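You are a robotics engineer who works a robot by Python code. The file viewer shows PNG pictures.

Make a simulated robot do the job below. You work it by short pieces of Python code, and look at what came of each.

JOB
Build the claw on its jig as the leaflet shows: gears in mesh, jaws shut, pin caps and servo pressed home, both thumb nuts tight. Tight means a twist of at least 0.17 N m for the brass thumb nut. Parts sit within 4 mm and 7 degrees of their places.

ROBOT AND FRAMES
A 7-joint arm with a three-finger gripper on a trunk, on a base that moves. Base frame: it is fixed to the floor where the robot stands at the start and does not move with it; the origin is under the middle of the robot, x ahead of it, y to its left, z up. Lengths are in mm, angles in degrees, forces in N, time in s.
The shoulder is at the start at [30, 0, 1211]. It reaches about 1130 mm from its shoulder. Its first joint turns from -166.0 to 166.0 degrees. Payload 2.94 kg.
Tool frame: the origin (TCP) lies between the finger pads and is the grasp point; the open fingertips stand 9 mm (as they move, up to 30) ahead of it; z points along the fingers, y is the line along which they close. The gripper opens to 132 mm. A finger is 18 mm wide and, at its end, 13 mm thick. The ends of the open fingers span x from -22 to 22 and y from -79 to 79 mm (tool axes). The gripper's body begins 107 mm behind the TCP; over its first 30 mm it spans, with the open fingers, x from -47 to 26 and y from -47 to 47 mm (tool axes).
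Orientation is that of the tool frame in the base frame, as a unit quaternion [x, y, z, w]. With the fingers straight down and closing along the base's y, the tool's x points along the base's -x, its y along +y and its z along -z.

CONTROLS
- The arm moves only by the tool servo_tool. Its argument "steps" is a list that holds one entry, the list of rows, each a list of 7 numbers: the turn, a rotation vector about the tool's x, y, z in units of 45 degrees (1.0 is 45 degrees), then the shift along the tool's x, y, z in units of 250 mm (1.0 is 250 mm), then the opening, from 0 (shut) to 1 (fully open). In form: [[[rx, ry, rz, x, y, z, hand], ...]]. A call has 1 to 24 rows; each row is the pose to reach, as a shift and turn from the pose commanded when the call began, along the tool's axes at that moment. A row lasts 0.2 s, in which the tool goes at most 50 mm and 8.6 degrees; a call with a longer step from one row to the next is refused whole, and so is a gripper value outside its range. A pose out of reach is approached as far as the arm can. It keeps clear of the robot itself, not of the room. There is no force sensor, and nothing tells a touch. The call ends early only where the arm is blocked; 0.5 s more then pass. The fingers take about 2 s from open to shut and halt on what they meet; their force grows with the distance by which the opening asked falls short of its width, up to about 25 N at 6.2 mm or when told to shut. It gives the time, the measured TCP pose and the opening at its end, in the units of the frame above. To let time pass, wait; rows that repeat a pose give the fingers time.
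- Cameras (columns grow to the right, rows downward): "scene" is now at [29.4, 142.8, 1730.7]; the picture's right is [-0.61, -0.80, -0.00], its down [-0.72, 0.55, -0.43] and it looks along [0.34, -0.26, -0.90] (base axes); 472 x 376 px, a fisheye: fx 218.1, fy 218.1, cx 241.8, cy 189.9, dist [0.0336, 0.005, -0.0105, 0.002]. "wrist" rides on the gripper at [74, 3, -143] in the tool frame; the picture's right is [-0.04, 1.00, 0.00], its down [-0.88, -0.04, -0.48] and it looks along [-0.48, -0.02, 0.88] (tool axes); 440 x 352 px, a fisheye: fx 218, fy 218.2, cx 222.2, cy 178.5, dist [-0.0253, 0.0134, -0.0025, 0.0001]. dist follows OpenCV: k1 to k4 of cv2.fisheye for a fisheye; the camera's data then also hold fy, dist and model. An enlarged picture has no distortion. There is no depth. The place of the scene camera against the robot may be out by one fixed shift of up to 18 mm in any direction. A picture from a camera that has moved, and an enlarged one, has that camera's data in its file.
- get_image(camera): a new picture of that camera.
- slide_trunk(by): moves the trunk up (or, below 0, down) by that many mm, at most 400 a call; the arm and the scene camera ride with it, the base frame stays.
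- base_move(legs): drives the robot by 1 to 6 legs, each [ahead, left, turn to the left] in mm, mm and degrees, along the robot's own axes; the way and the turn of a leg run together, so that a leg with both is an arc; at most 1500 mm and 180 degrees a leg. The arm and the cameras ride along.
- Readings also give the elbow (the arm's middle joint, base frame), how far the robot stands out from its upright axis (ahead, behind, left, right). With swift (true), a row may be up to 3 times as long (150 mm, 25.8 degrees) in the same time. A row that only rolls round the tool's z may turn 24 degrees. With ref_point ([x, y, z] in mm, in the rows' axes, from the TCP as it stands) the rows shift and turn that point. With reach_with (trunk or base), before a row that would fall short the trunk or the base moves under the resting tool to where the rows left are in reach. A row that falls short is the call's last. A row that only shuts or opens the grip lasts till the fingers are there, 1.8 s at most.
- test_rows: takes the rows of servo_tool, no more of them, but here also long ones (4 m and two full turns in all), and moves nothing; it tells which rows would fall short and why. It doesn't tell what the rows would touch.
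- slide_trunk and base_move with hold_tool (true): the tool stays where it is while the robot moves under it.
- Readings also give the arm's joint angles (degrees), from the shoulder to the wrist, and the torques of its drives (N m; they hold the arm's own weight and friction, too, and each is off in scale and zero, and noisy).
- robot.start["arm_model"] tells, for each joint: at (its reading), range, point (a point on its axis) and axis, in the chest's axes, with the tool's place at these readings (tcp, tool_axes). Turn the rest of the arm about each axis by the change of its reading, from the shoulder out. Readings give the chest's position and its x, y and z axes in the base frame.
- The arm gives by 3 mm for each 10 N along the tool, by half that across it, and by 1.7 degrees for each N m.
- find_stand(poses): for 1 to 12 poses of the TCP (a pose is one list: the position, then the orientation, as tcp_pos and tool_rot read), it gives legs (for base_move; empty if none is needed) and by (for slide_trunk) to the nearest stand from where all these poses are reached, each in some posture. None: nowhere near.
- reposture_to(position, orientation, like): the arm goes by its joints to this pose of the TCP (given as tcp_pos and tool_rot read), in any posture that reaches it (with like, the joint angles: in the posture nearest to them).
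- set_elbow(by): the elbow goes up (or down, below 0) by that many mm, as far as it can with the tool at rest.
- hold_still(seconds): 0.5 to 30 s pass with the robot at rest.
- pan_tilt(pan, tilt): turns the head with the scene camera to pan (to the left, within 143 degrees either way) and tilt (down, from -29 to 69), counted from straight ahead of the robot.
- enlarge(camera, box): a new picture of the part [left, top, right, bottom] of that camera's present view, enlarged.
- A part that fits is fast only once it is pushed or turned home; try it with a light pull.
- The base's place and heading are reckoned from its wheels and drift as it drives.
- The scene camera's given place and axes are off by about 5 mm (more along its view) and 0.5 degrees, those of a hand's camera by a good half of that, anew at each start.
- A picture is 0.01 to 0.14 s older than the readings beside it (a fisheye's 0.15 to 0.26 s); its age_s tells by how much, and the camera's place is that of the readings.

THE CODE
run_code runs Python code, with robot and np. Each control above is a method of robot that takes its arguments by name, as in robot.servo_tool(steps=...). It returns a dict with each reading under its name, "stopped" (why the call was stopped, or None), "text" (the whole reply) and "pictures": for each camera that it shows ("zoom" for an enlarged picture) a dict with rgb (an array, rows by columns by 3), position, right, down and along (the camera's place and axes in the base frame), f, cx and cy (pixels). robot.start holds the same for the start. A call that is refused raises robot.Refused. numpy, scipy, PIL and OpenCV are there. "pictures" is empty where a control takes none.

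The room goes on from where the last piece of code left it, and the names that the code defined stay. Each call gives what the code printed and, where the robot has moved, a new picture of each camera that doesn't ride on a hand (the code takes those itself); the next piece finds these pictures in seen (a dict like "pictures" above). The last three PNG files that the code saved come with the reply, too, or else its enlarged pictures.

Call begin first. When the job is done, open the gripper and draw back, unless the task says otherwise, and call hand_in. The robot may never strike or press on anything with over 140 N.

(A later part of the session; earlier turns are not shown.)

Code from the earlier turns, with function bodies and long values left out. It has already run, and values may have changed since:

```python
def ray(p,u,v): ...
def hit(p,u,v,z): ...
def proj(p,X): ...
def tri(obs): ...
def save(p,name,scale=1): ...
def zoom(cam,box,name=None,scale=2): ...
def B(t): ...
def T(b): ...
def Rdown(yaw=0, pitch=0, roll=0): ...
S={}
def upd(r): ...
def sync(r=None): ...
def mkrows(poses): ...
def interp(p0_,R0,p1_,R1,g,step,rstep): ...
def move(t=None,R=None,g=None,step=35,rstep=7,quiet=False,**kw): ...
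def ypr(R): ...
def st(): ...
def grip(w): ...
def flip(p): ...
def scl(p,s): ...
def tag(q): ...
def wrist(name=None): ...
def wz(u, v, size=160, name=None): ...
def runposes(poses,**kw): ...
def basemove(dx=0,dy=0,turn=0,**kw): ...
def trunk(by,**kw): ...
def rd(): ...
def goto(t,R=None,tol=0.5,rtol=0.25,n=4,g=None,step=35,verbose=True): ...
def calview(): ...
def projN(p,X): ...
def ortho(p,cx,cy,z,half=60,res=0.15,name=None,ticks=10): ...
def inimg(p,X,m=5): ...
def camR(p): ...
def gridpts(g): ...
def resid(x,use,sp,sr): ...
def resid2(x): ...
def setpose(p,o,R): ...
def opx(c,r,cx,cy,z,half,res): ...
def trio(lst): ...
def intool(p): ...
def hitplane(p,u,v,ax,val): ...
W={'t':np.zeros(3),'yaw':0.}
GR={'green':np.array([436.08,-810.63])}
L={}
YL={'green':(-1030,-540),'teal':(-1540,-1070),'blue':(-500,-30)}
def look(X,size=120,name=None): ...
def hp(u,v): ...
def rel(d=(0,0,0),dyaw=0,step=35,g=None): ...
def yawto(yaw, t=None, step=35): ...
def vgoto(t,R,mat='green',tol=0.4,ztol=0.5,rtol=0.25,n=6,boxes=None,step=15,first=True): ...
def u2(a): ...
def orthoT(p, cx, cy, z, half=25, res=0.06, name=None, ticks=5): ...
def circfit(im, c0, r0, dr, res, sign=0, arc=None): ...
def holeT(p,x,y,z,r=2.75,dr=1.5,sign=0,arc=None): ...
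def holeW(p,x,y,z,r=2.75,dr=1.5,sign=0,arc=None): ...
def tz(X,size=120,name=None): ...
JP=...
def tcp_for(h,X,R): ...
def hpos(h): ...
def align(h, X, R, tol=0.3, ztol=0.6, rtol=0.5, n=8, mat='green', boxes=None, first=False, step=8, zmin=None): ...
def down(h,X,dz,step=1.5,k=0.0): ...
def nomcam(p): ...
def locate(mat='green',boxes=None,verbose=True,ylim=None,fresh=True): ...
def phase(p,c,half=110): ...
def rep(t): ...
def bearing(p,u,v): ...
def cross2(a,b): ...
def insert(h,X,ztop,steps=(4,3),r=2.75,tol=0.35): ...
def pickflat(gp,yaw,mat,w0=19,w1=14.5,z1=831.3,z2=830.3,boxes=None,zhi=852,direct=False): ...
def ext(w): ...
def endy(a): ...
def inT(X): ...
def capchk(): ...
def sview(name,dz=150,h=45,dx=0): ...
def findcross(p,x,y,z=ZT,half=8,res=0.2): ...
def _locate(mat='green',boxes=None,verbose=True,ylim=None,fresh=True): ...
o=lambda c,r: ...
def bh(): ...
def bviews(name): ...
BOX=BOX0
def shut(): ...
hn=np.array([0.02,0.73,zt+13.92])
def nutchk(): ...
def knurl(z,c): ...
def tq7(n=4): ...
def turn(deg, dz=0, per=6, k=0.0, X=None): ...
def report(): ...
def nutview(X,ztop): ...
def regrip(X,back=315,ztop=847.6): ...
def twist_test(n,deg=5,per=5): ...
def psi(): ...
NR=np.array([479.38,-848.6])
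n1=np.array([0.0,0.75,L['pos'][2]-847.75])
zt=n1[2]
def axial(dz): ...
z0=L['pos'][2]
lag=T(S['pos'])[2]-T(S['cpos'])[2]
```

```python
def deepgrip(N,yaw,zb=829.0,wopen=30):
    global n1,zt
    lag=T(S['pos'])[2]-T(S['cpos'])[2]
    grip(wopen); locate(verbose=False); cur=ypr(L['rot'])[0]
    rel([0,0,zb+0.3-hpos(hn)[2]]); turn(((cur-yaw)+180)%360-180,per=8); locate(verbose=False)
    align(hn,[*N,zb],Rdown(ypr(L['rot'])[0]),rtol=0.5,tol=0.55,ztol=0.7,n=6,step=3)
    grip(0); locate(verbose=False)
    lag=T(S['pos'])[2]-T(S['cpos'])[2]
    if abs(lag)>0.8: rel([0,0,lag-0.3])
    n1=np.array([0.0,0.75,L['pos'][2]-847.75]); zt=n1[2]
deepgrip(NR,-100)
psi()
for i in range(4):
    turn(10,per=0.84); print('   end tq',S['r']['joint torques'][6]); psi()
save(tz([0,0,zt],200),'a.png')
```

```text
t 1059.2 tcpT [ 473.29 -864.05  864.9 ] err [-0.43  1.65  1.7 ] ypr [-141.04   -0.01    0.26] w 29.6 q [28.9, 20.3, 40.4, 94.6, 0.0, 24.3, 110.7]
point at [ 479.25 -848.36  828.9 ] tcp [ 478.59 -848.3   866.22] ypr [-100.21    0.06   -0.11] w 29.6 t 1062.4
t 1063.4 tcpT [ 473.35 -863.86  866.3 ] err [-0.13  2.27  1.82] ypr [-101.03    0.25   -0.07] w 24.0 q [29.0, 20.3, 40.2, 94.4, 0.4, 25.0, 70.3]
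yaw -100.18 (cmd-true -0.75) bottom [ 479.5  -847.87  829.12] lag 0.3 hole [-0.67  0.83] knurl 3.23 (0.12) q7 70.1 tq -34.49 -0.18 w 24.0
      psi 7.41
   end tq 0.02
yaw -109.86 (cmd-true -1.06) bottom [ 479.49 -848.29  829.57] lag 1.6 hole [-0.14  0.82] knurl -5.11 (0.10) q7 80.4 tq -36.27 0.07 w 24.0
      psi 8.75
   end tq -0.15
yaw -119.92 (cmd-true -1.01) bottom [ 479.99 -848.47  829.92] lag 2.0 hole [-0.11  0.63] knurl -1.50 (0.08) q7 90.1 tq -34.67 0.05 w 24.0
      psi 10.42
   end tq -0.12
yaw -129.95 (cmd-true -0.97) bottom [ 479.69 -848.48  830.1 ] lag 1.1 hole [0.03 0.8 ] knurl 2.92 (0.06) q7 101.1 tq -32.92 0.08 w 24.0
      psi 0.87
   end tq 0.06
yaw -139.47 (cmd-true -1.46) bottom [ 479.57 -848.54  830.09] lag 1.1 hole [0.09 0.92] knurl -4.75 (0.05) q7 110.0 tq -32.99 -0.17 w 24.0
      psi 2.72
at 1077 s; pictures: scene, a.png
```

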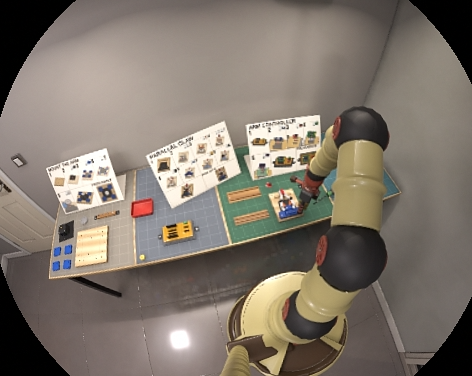

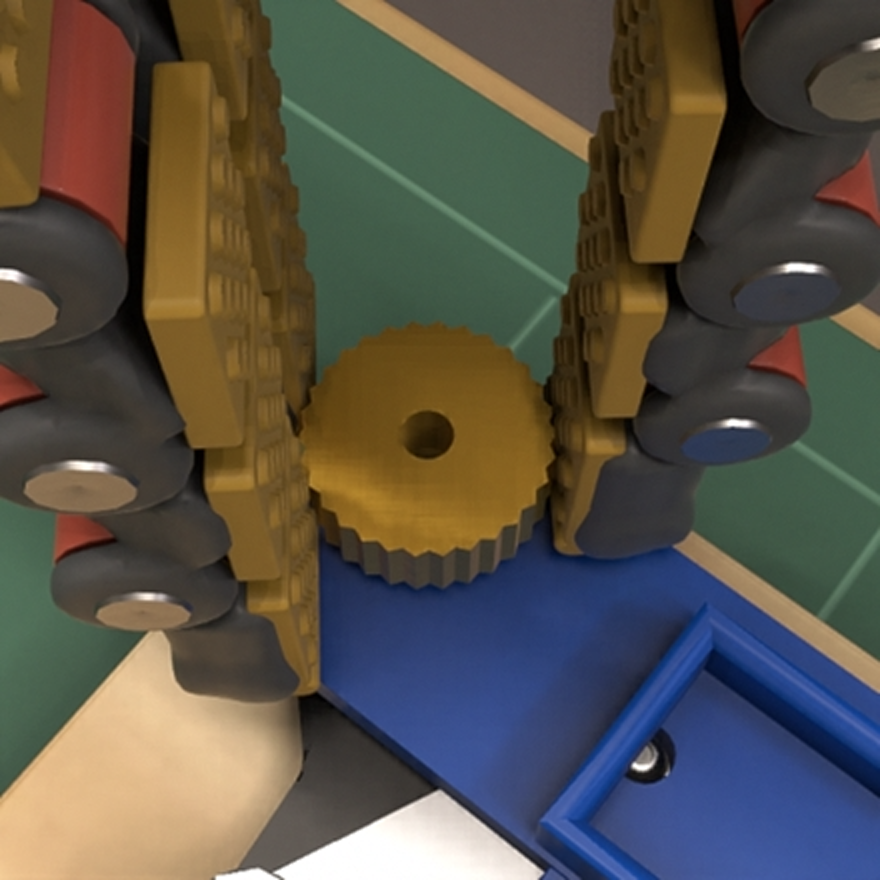

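```python
deepgrip(NR,-100)
psi(); turn(42,per=1.8); psi()
grip(30); rel([0,0,18],step=4); grip(40); rel([0,0,25],step=15)
print(S['yaw'],ypr(S['crot']),S['r']['joint angles'])
S['yaw']=ypr(S['crot'])[0]
yawto(0,rep([520,-800,930])); locate()
zb=look([520,-800,835],330); ortho(zb,530,-800,840,82,0.18,'a.png')
move(rep([480,-500,950])); basemove(0,130)
move(rep([470,-75,900])); S['nophase']=False
locate('blue'); locate('blue'); save(L['full'],'b.png')
zn=look([447,-65,816],130); ortho(zn,447,-65,815.9,30,0.07,'c.png',5);
```

```text
t 1078.4 tcpT [ 474.61 -863.53  867.4 ] err [0.89 2.17 1.4 ] ypr [-140.98   -0.16    0.05] w 30.0 q [28.8, 20.1, 40.3, 94.4, -0.4, 25.0, 111.1]
point at [ 479.37 -848.27  829.2 ] tcp [ 478.64 -848.14  866.52] ypr [-100.07   -0.02    0.01] w 30.0 t 1081.2
t 1082.1 tcpT [ 472.88 -866.02  866.6 ] err [-0.6   0.12  1.64] ypr [-100.95   -0.01    0.16] w 24.4 q [29.1, 20.0, 40.4, 94.6, 0.3, 24.7, 70.2]
yaw -100.00 (cmd-true -0.95) bottom [ 479.62 -848.04  829.56] lag 0.3 hole [-0.53  0.76] knurl -1.25 (0.12) q7 69.9 tq -34.34 0.09 w 24.4
      psi 2.76
yaw -141.69 (cmd-true -1.27) bottom [ 479.84 -848.41  830.2 ] lag 1.0 hole [-0.25  0.87] knurl -2.80 (0.07) q7 112.3 tq -33.6 -0.16 w 24.4
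      psi 6.89
t 1090.0 tcpT [ 472.77 -865.36  867.8 ] err [-0.97  0.33  1.5 ] ypr [-142.93    0.1     0.05] w 30.2 q [29.0, 20.0, 40.4, 94.5, 0.1, 24.9, 112.5]
t 1092.2 tcpT [ 473.04 -864.18  885.5 ] err [-0.7  1.5  1.2] ypr [-142.93    0.1     0.05] w 40.0 q [29.0, 18.2, 39.6, 95.4, 0.1, 26.6, 112.5]
-141.95310195544425 [-142.95    0.      0.  ] [29.0, 15.8, 38.4, 96.5, 0.1, 29.1, 112.4]
t 1097.0 tcpT [ 513.6  -815.05  931.4 ] err [-0.05  2.33  1.61] ypr [ 0.12  0.02 -0.11] w 40.0 q [22.0, 15.5, 37.0, 95.2, 0.1, 32.2, -23.6]
loc [ 519.45 -797.69  931.56] ypr [1.01 0.05 0.06] n 31 good 31 med 0.07 W [ 6.05 17.3   0.26] w 40.0
   Wyaw 0.99
t 1100.4 tcpT [ 469.82 -513.18  951.8 ] err [-4.13  4.12  2.06] ypr [-0.11  0.    0.  ] w 40.0 q [-13.6, 5.2, 39.4, 106.4, 0.0, 28.8, 12.3]
base T [   5.62 -476.71    0.  ] 16.1 None
t 1101.9 tcpT [ 475.51 -384.79  952.2 ] err [0. 0. 0.] ypr [-0.35 -0.02  0.11] w 40.0 q [-13.2, 5.1, 39.4, 106.5, 0.2, 28.8, 11.8]
t 1104.7 tcpT [464.49 -91.11 893.8 ] err [ 0.54  1.18 -5.94] ypr [-0.22  0.13 -0.1 ] w 40.0 q [-43.5, 24.4, 35.9, 86.2, 0.0, 33.3, 42.2]
loc [459.21 -75.66 895.64] ypr [ 0.81  0.08 -0.05] n 10 good 10 med 0.04 W [-5.38 15.48  1.74] w 40.0
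   Wyaw 1.01
loc [459.21 -75.58 895.77] ypr [ 0.81  0.1  -0.05] n 10 good 10 med 0.04 W [-5.38 15.56  1.87] w 40.0
   Wyaw 1.02
at 1106 s; pictures: scene, a.png, b.png, c.png
```

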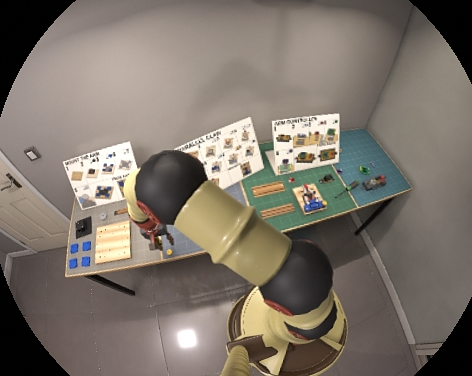

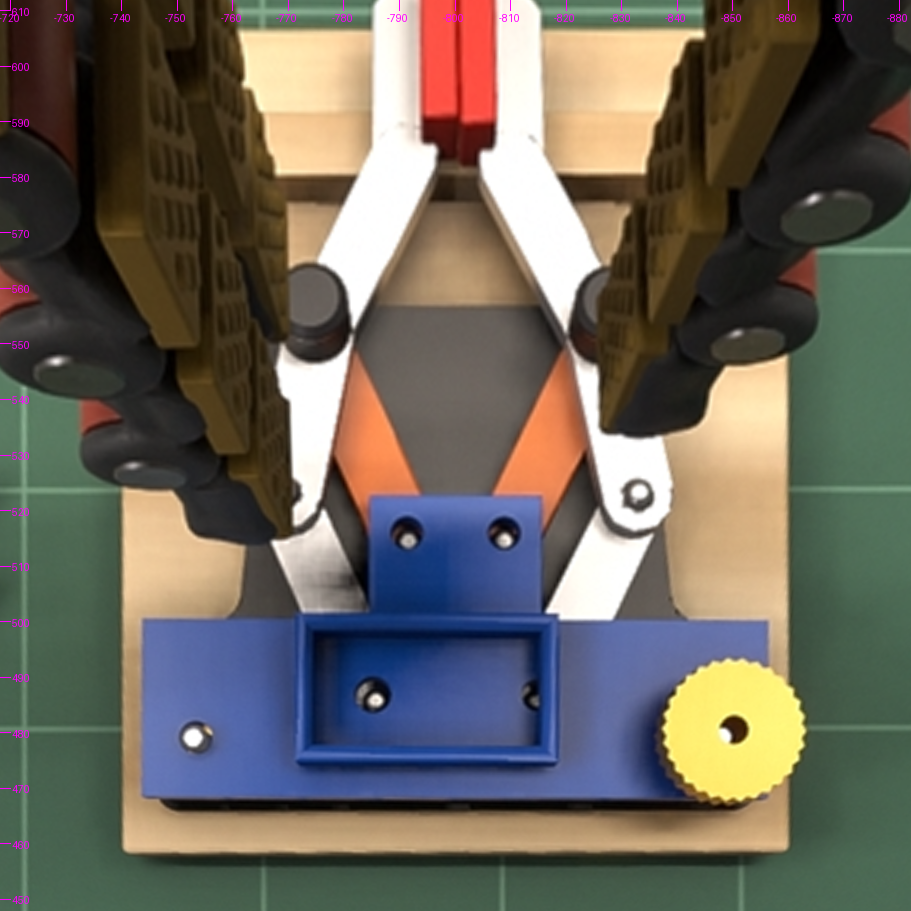

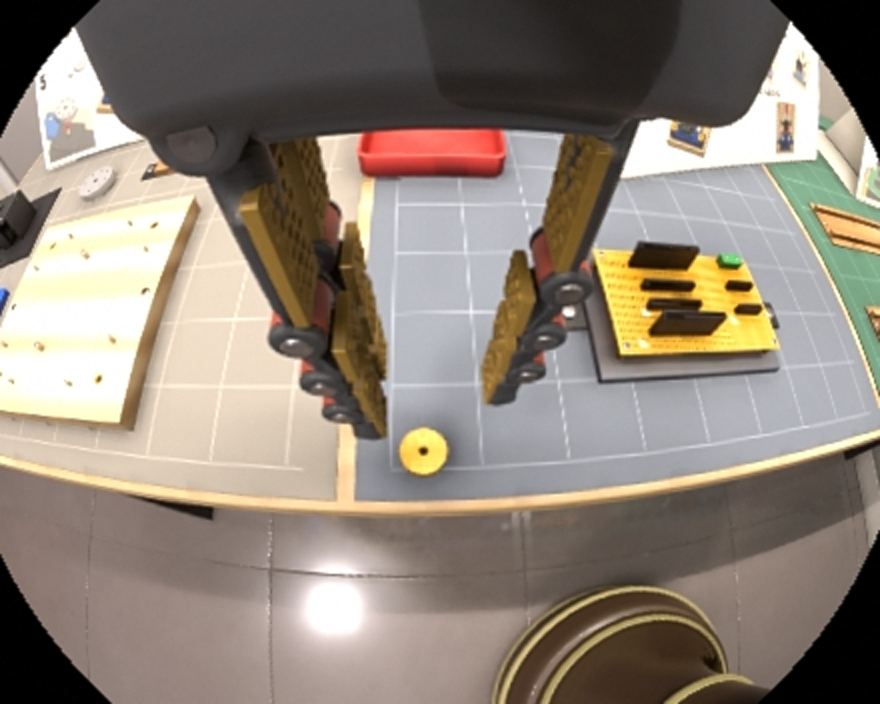

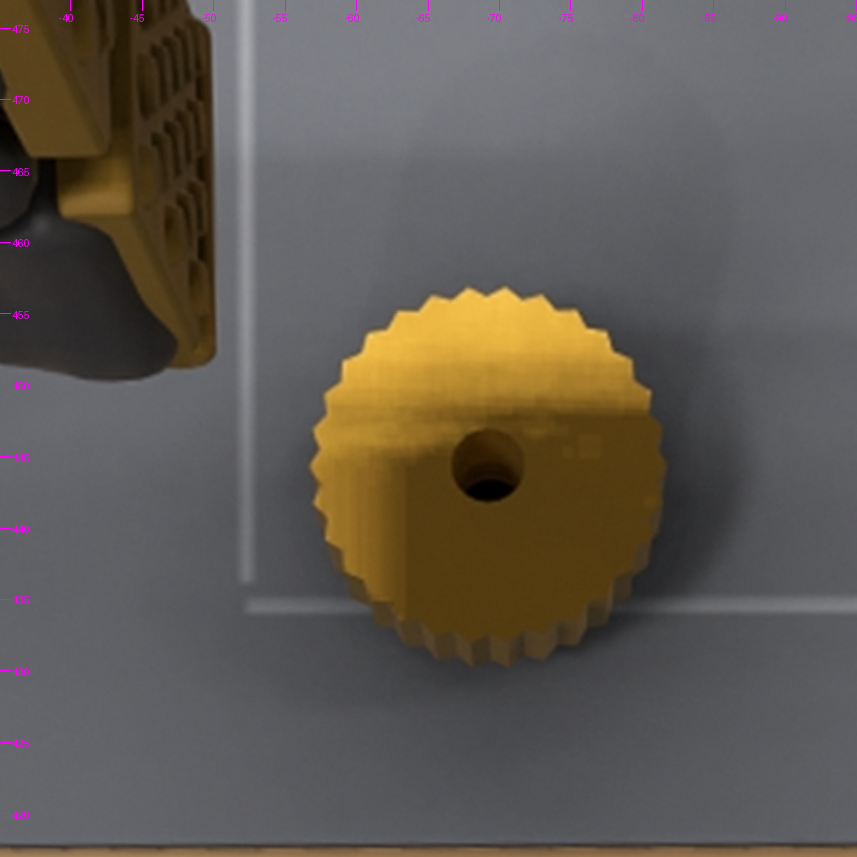

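```python
wrist('w.png')
```

```text
at 1106 s; pictures: w.png
```

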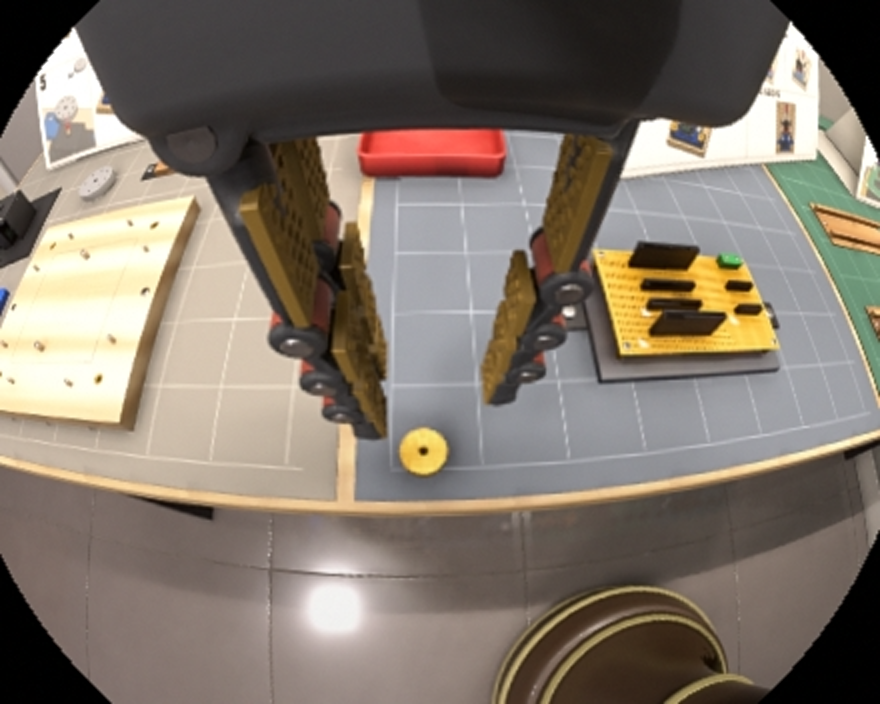

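```python
S['nophase']=True
locate('blue')
za=look([444.4,-69.2,815.9],110,'za.png'); Na=holeW(za,444.4,-69.2,815.92,r=2.6)
move(rep([Na[0],Na[1]-0.3,868]),step=12); locate('blue')
zb=look([444.4,-69.2,815.9],110,'zb.png'); Nb=holeW(zb,Na[0],Na[1],815.92,r=2.6)
wrist('w.png')
```

```text
loc [459.21 -75.58 895.76] ypr [ 0.81  0.1  -0.05] n 10 good 10 med 0.04 W [-5.38 15.56  1.86] w 40.0
   Wyaw 1.03
hole T [444.48 -69.09 815.92] r 2.57 e 0.001
t 1107.6 tcpT [451.26 -85.87 864.2 ] err [ 1.4  -0.91 -1.94] ypr [-0.22  0.02 -0.11] w 40.0 q [-45.1, 26.5, 37.4, 85.8, -0.1, 30.1, 43.8]
Traceback (most recent call last):
  File "code122", line 4, in <module>
    move(rep([Na[0],Na[1]-0.3,868]),step=12); locate('blue')
                                              ~~~~~~^^^^^^^^
  File "code40", line 8, in locate
    out=_locate(mat,boxes,verbose,ylim,fresh)
  File "code87", line 34, in _locate
    if len(PP)<4: raise RuntimeError('few crosses %d'%len(PP))
                  ^^^^^^^^^^^^^^^^^^^^^^^^^^^^^^^^^^^^^^^^^^^^
RuntimeError: few crosses 2
at 1108 s; pictures: scene, za.png
```

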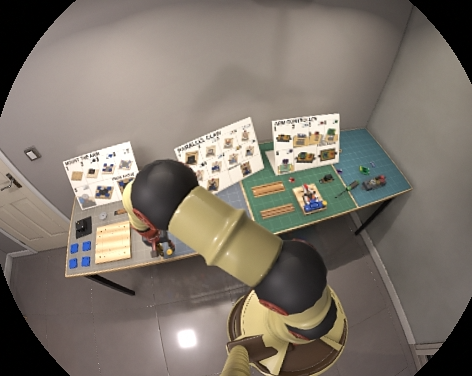

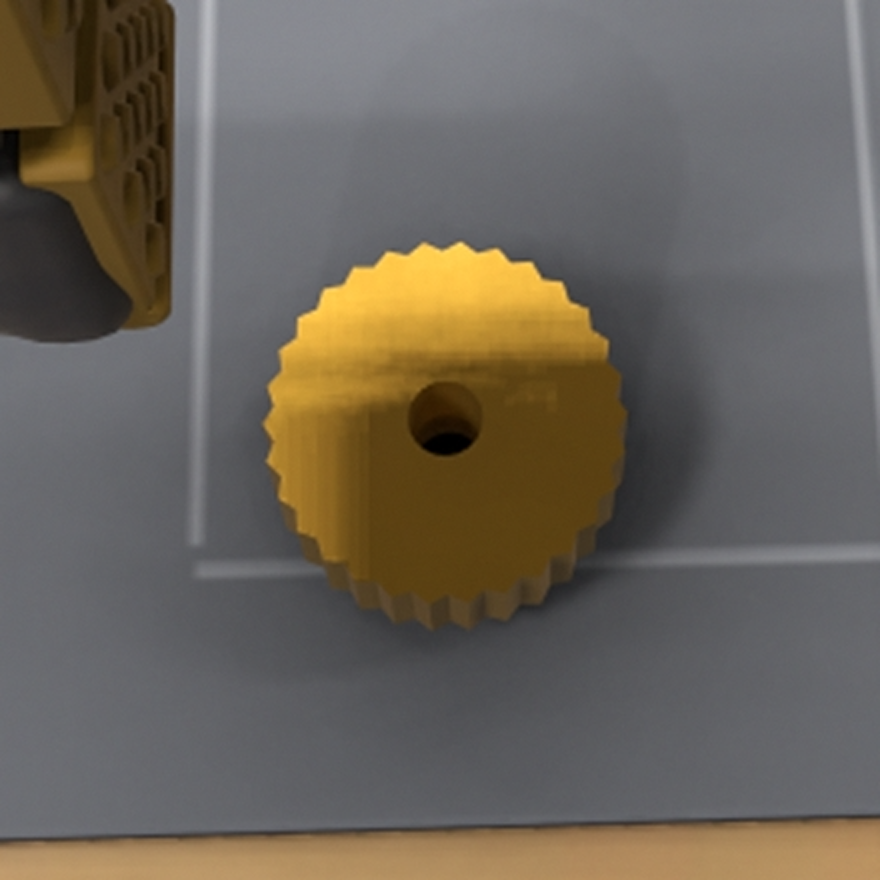

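```python
print(BOX, GR, YL); wrist('w.png')
```

```text
[(250, 560, 300), (630, 560, 300), (440, 250, 260), (440, 470, 280), (150, 330, 280), (730, 330, 280)] {'green': array([ 436.08, -810.63]), 'teal': array([34.5 , 19.25]), 'blue': array([37.25, 48.25])} {'green': (-1030, -540), 'teal': (-1540, -1070), 'blue': (-500, -25)}
at 1108 s; pictures: w.png
```

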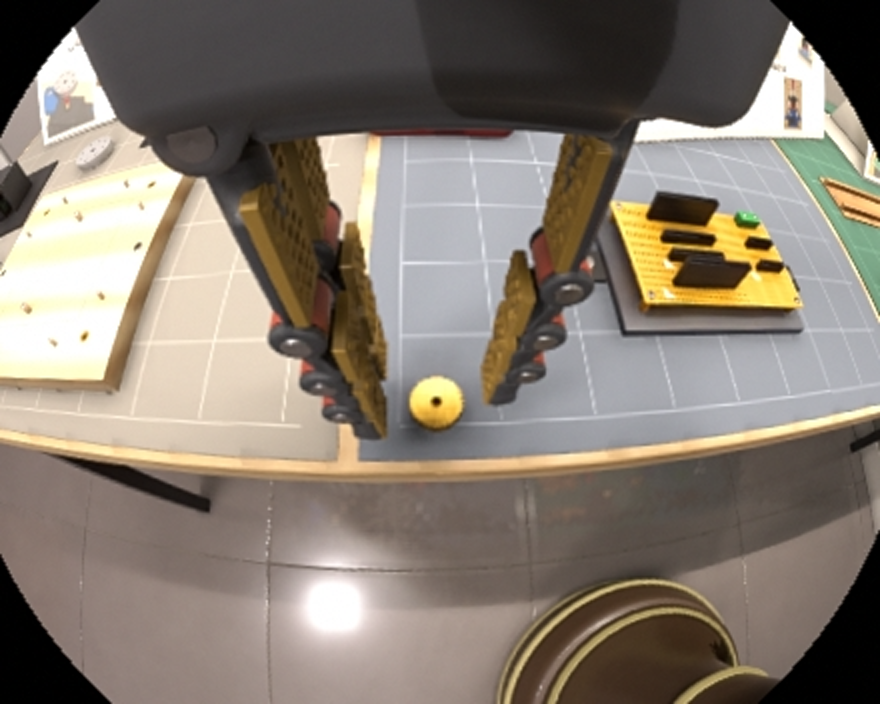

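```python
BX2=[(440,210,180),(440,320,180),(640,360,200),(780,340,190),(720,190,160)]
try:
    locate('blue',BX2)
except Exception as e: print(e)
p=setpose(S['lw'],*nomcam(S['lw']))
ortho(p,520,-130,802,130,0.3,'o.png',ticks=50) 
```

```text
loc [443.7  -68.66 864.03] ypr [ 0.81  0.07 -0.06] n 13 good 13 med 0.05 W [-7.78 17.17 -0.17] w 40.0
   Wyaw 1.03
at 1109 s; pictures: scene, o.png
```

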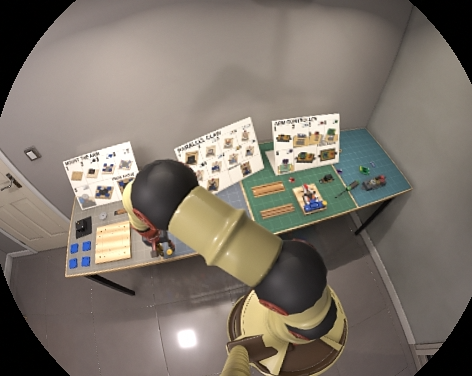

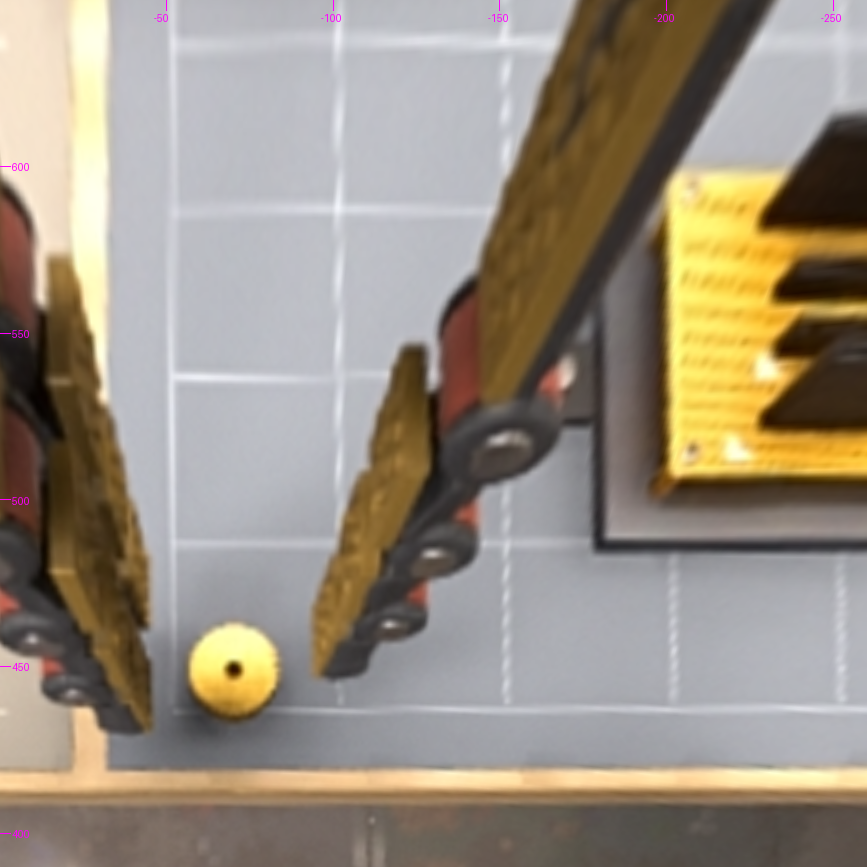

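```python
zb=look([444.4,-69.2,815.9],110,'zb.png'); Nb=holeW(zb,Na[0],Na[1],815.92,r=2.6)
print(trio([(za,Na),(zb,Nb)]))
N=np.r_[(Na[:2]+Nb[:2])/2,815.92]; print(N)
grip(34)
vgoto([N[0],N[1]-0.3,855],Rdown(0),'blue',tol=0.7,ztol=1.5,rtol=0.4,n=4,boxes=BX2)
wrist('w.png')
```

```text
hole T [444.34 -69.24 815.92] r 2.56 e 0.001
(array([444.65, -69.17, 815.18]), array([0.09, 0.09]))
[444.41 -69.17 815.92]
t 1109.7 tcpT [451.89 -85.54 864.4 ] err [ 2.03 -0.58 -1.74] ypr [-0.22  0.15 -0.21] w 34.0 q [-45.0, 26.7, 37.2, 85.6, 0.0, 30.4, 43.7]
   e [-0.77  0.67 -0.23] 0.33
   e [-0.05 -0.34 -0.2 ] 0.42
   e [ 0.39 -0.33  0.13] 0.35
at [444.8  -69.79 855.13] ypr [-0.2  -0.15  0.24] w 34.0 t 1113.4
at 1113 s; pictures: scene, zb.png, w.png
```

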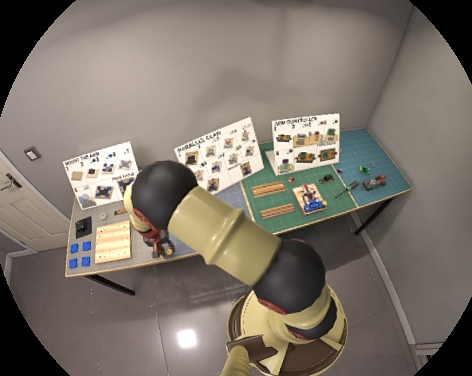

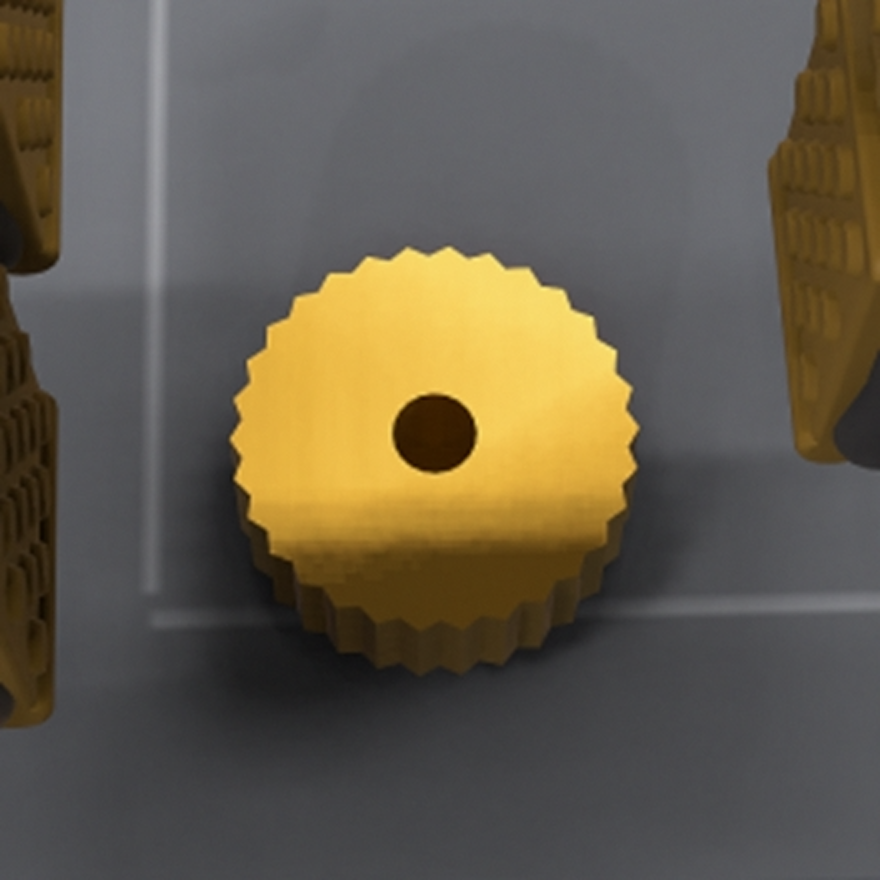

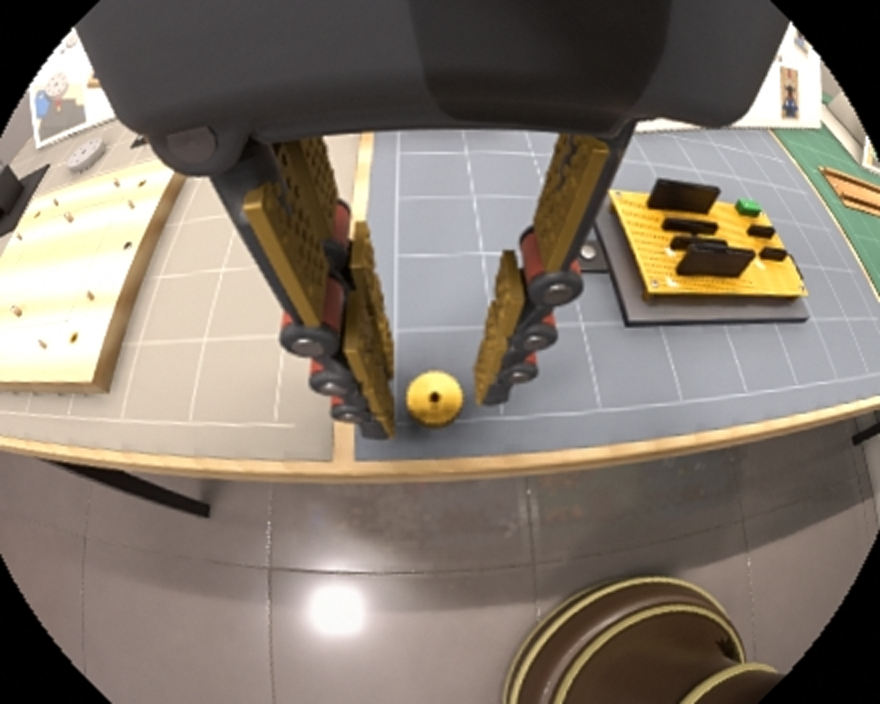

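```python
gp=N+[0,-0.3,0]; R=Rdown(0)
vgoto([gp[0],gp[1],839.6],R,'blue',tol=0.8,ztol=0.6,rtol=0.6,first=False,n=4,step=4,boxes=BX2)
grip(29)
rel([0,0,839.2-L['pos'][2]]); locate('blue',BX2)
if L['pos'][2]>839.7: rel([0,0,839.2-L['pos'][2]-0.2]); locate('blue',BX2)
grip(0); rd(); locate('blue',BX2)
zt=L['pos'][2]-N[2]; print('zt',zt)
z=tz([0,0,zt],130,'z.png'); n1=holeT(z,0,0.73,zt,r=2.6); hn=np.array([n1[0],n1[1],zt+13.92]); print(hn)
```

```text
e [-0.65 -0.37  0.03] 0.36
at [443.76 -69.84 839.63] ypr [-0.22 -0.15  0.24] w 34.0 t 1115.3
t 1116.1 tcpT [450.33 -87.46 839.6 ] err [-0.06 -1.52 -2.11] ypr [-1.16 -0.15  0.21] w 29.1 q [-44.9, 28.7, 38.3, 84.8, 0.1, 27.8, 44.4]
loc [444.06 -70.52 840.02] ypr [-0.21 -0.05  0.15] n 9 good 9 med 0.04 W [-6.24 17.03  0.32] w 28.8
   Wyaw 0.96
loc [443.73 -70.3  839.04] ypr [-0.2  -0.1   0.18] n 7 good 7 med 0.01 W [-6.82 17.13 -0.06] w 29.2
   Wyaw 0.96
t 1118.8 tcpT [451.74 -86.02 839.4 ] err [ 1.34 -0.07 -0.85] ypr [-1.27  0.    0.  ] w 23.8 q [-44.8, 28.8, 38.2, 84.6, 0.1, 27.9, 44.4]
loc [444.45 -70.33 839.15] ypr [-0.21 -0.03  0.11] n 6 good 6 med 0.01 W [-7.29 15.68 -0.35] w 23.8
   Wyaw 1.02
zt 23.22902178703805
hole tool [ 0.2   0.92 23.23] r 2.57 e 0.001
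[ 0.2   0.92 37.15]
at 1120 s; pictures: scene, z.png
```

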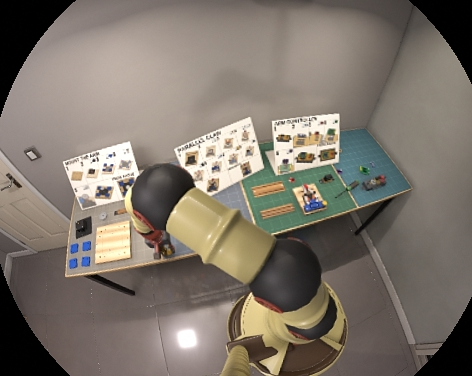

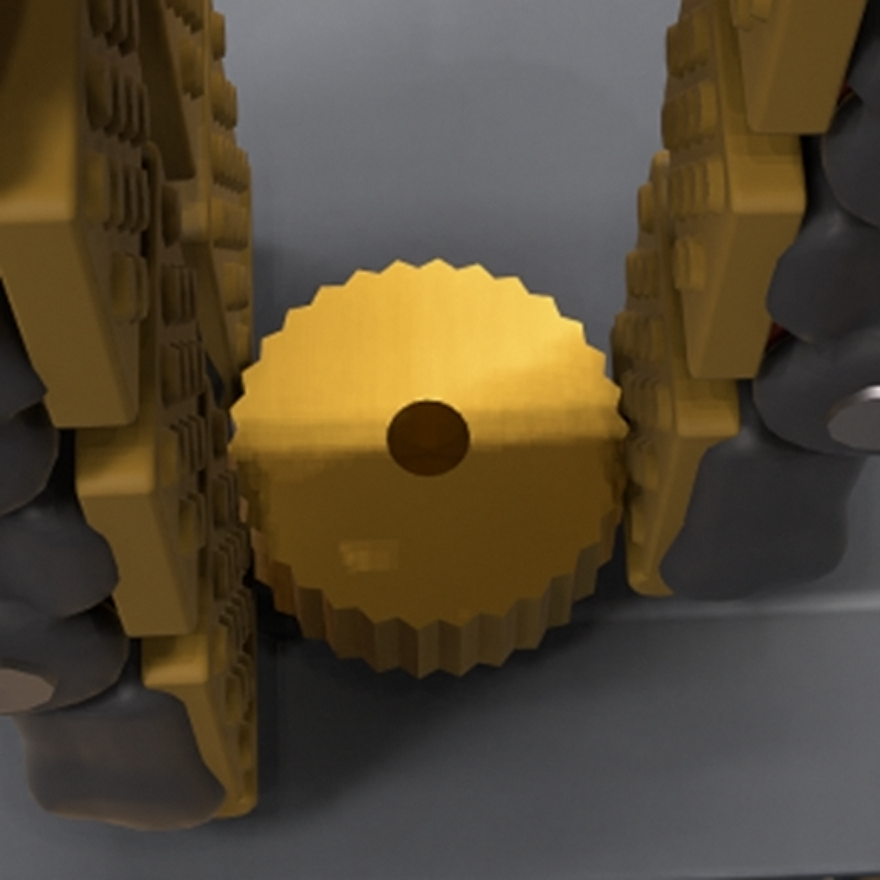

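```python
rel([0,0,8],step=3); rel([0,0,40],step=10); rel([0,0,70],step=25)
z=tz([0,0,zt],130,'z.png'); q=holeT(z,n1[0],n1[1],zt,r=2.6); st()
W['t']=np.array([5,17,0.3])
move(rep([475,-752,950]),Rdown(0),step=35)
S['nophase']=False
locate(); S['nophase']=True
z=tz([0,0,zt],130,'z.png'); q=holeT(z,n1[0],n1[1],zt,r=2.6); wrist('w.png')
```

```text
hole tool [ 0.2   0.93 23.23] r 2.57 e 0.003
t 1123.0 tcpT [449.71 -86.11 956.5 ] err [-0.68 -0.17 -1.75] ypr [-1.27  0.    0.  ] w 23.8 q [-44.9, 18.4, 33.9, 89.3, 0.1, 38.1, 44.5]
t 1127.6 tcpT [ 472.26 -769.73  948.9 ] err [ 2.26 -0.73 -0.8 ] ypr [0.23 0.11 0.02] w 23.8 q [32.6, 13.9, 36.6, 95.1, -0.2, 34.2, -34.2]
loc [ 476.03 -754.44  948.43] ypr [ 1.1   0.11 -0.  ] n 22 good 22 med 0.06 W [ 4.5  16.63 -0.07] w 23.8
   Wyaw 1.07
hole tool [ 0.14  0.93 23.23] r 2.58 e 0.001
at 1128 s; pictures: scene, z.png, w.png
```

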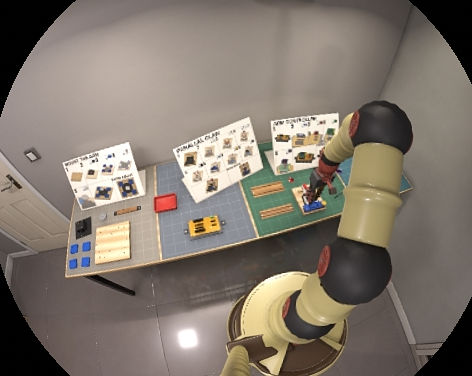

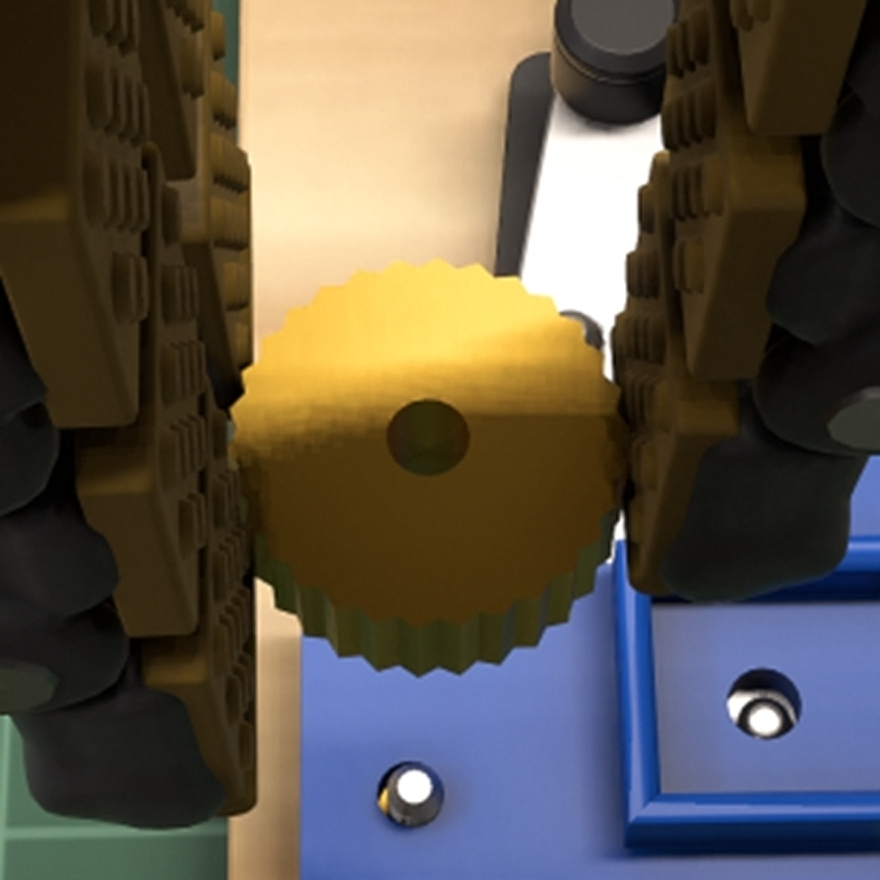

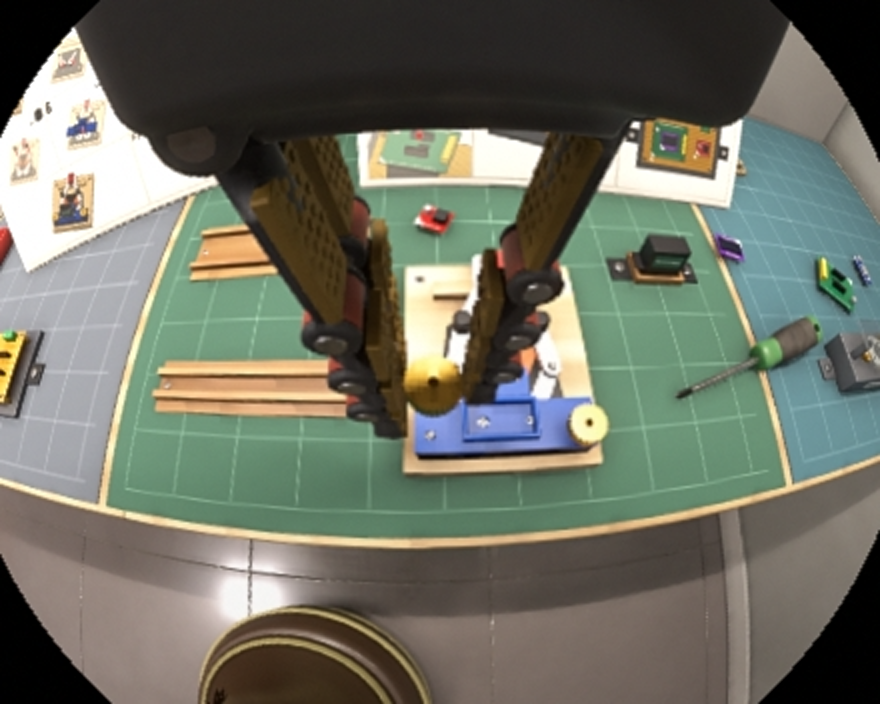

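```python
X=np.array(JP['SL'][:2]); print(X)
z=look([*X,838],80); ortho(z,X[0],X[1],838.2,10,0.025,'o.png',ticks=2)
yawto(126,rep([X[0],X[1],905]),step=20); locate()
Rn=Rdown(ypr(L['rot'])[0])
align(hn,[*X,850],Rn,tol=0.6,ztol=1.2,rtol=0.5,n=5)
z=tz([0,0,zt],130,'z.png'); q=holeT(z,n1[0],n1[1],zt,r=2.6); st()
```

```text
[ 479.3  -752.45]
t 1132.4 tcpT [ 476.07 -768.    903.  ] err [ 1.27  1.08 -2.07] ypr [125.93   0.25   0.04] w 23.8 q [32.1, 17.9, 38.6, 93.4, -0.1, 29.7, -159.5]
loc [ 480.42 -750.91  904.88] ypr [126.96   0.08   0.1 ] n 24 good 24 med 0.08 W [ 4.1  17.28  1.58] w 23.8
   Wyaw 1.05
   e [-0.2   0.47 -0.07] 0.12
point at [ 479.1  -751.98  849.93] tcp [ 479.73 -751.2   887.08] ypr [126.94   0.07   0.09] w 23.8 t 1134.5
hole tool [ 0.13  0.93 23.23] r 2.57 e 0.001
t 1134.5 tcpT [ 474.23 -768.15  885.7 ] err [-0.08  1.68 -1.64] ypr [125.93   0.25   0.04] w 23.8 q [32.2, 19.6, 39.3, 92.6, -0.1, 28.1, -159.6]
at 1134 s; pictures: scene, o.png, z.png
```

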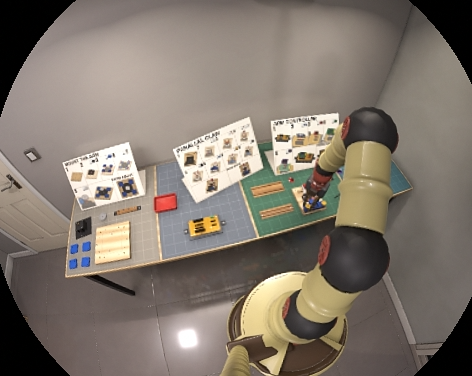

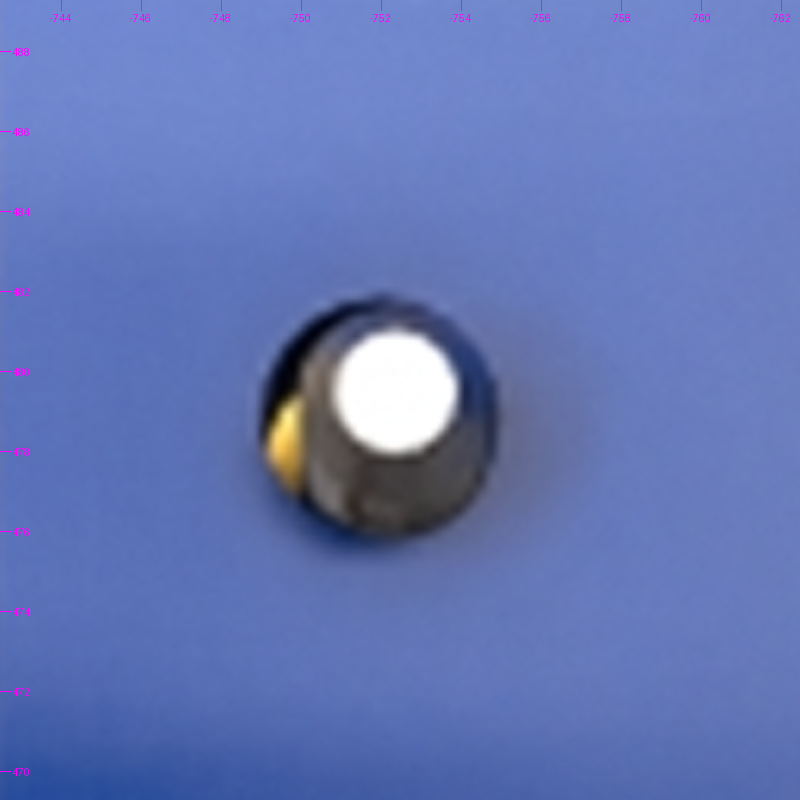

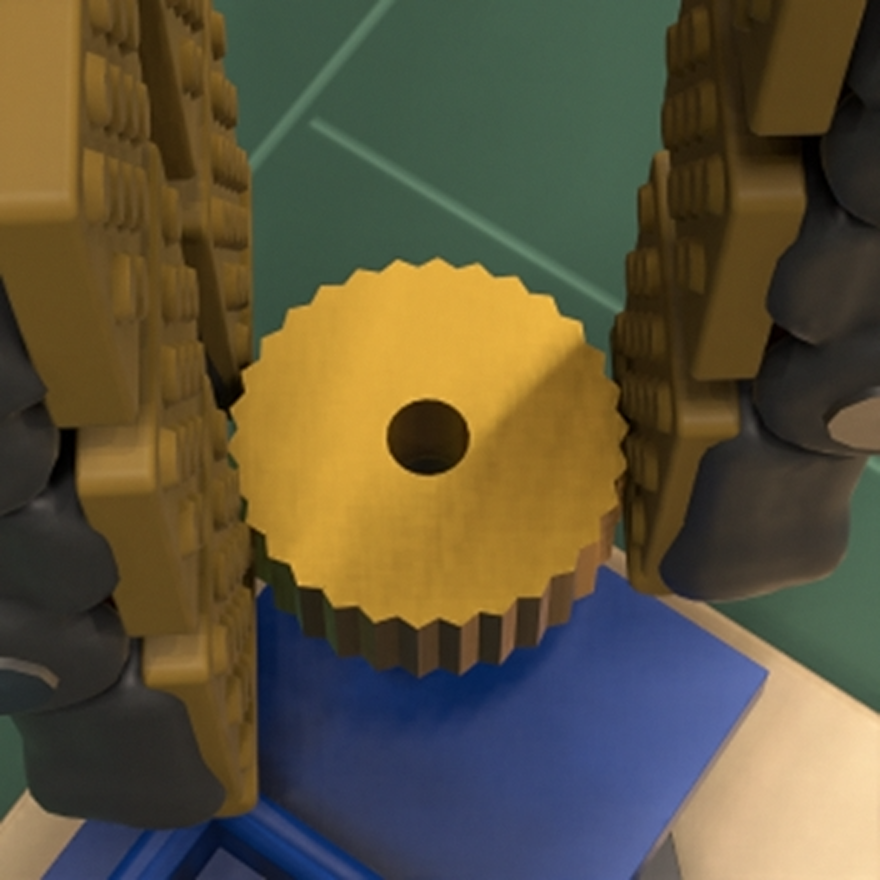

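```python
X=np.array([479.35,-752.42])
align(hn,[*X,840],Rn,rtol=0.4,tol=0.4,ztol=0.7,n=10)
for i in range(3):
    down(hn,X,1.3,k=0.4)
    if hpos(hn)[2]<837.4: break
z=report(); save(z,'z.png')
```

```text
e [-0.23 -0.83 -0.15] 0.13
   e [ 0.14 -0.46 -0.07] 0.13
   e [ 0.1  -0.53 -0.08] 0.12
   e [-0.19  0.33 -0.91] 0.13
   e [0.13 0.21 0.5 ] 0.11
point at [ 479.48 -752.21  840.5 ] tcp [ 480.11 -751.43  877.65] ypr [126.93   0.06   0.09] w 23.8 t 1139.7
down: hole [ 479.27 -752.49  839.74] off [-0.08 -0.07] lag -0.09 ypr [126.93   0.08   0.09] tq [-33.53, -19.12, -9.17] w 23.8
down: hole [ 478.53 -751.53  838.62] off [-0.82  0.89] lag 0.51 ypr [126.95   0.05   0.08] tq [-34.0, -18.26, -8.25] w 23.8
down: hole [ 478.29 -752.03  837.55] off [-1.06  0.39] lag 0.91 ypr [126.94   0.02   0.08] tq [-34.31, -18.44, -9.37] w 23.8
yaw 126.92 (cmd-true -0.92) bottom [ 478.61 -752.26  836.9 ] lag 0.3 hole [0.68 0.88] knurl 5.22 (0.13) q7 -159.5 tq -34.41 -0.24 w 23.8
at 1143 s; pictures: scene, z.png
```

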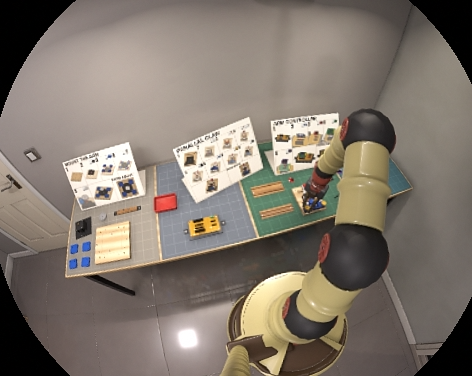

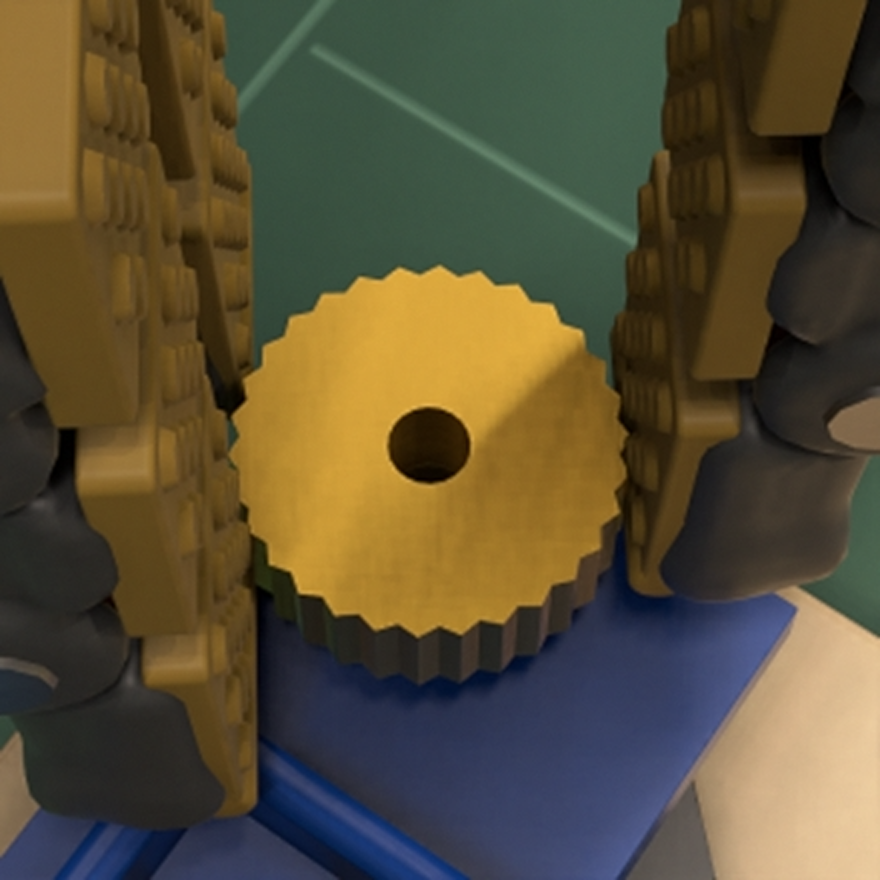

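```python
down(hn,X,0.4,k=0.5)
S['yaw']=126
for i in range(3):
    turn(106,dz=0.2,k=0.4,X=X); z=report()
save(z,'z.png')
```

```text
down: hole [ 478.63 -752.26  836.9 ] off [-0.72  0.16] lag 0.71 ypr [126.91   0.07   0.11] tq [-33.22, -18.08, -9.51] w 23.8
yaw 20.88 (cmd-true -0.88) bottom [ 479.62 -752.15  836.43] lag -0.2 hole [0.47 0.95] knurl 4.63 (0.13) q7 -53.8 tq -33.39 -0.14 w 23.8
yaw -84.97 (cmd-true -1.03) bottom [ 479.41 -752.95  836.18] lag -1.0 hole [0.36 0.9 ] knurl 4.28 (0.19) q7 51.8 tq -33.15 -0.13 w 23.8
yaw 169.14 (cmd-true -1.14) bottom [ 478.82 -752.7   835.74] lag -1.2 hole [0.19 0.94] knurl 4.09 (0.11) q7 158.5 tq -33.87 -0.12 w 23.8
at 1157 s; pictures: scene, z.png
```

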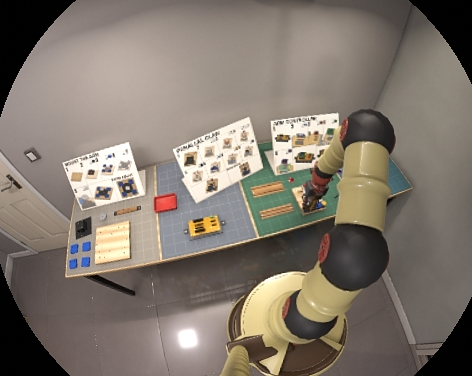

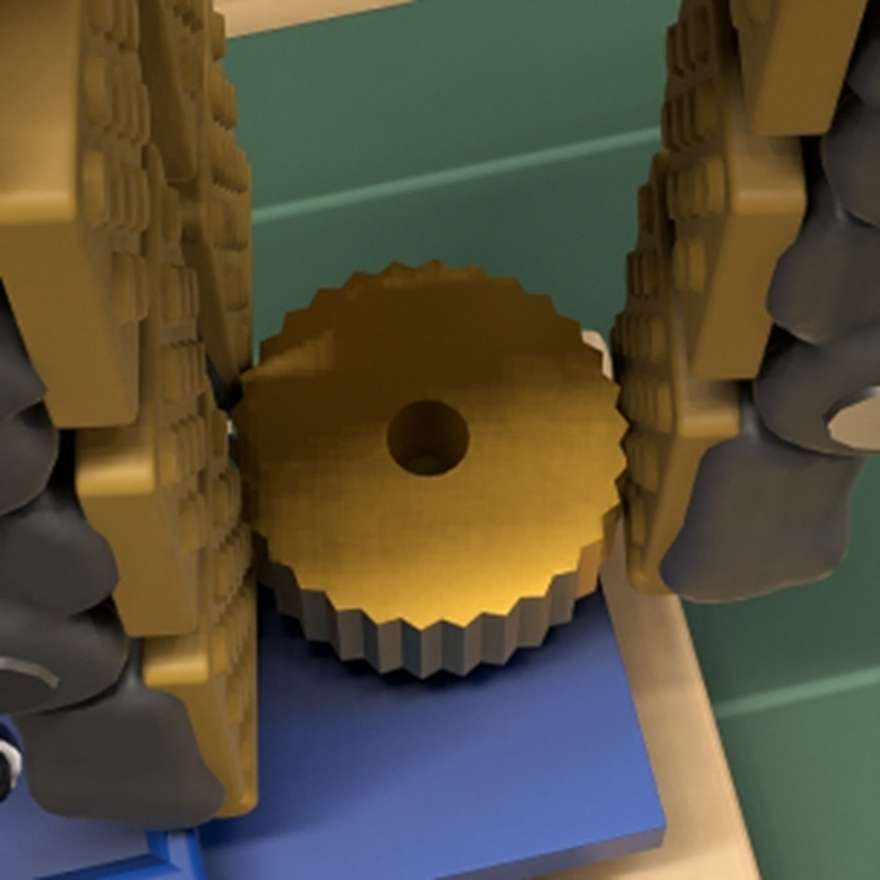

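```python
rel([0,0,2.5],step=1.5); z=report()
```

```text
yaw 169.15 (cmd-true -1.15) bottom [ 478.8  -752.7   835.75] lag -3.7 hole [0.18 0.94] knurl 4.10 (0.10) q7 158.7 tq -37.07 -0.06 w 23.8
at 1158 s; pictures: scene, 4947_zoom.png, 4948_zoom.png, 4949_zoom.png
```

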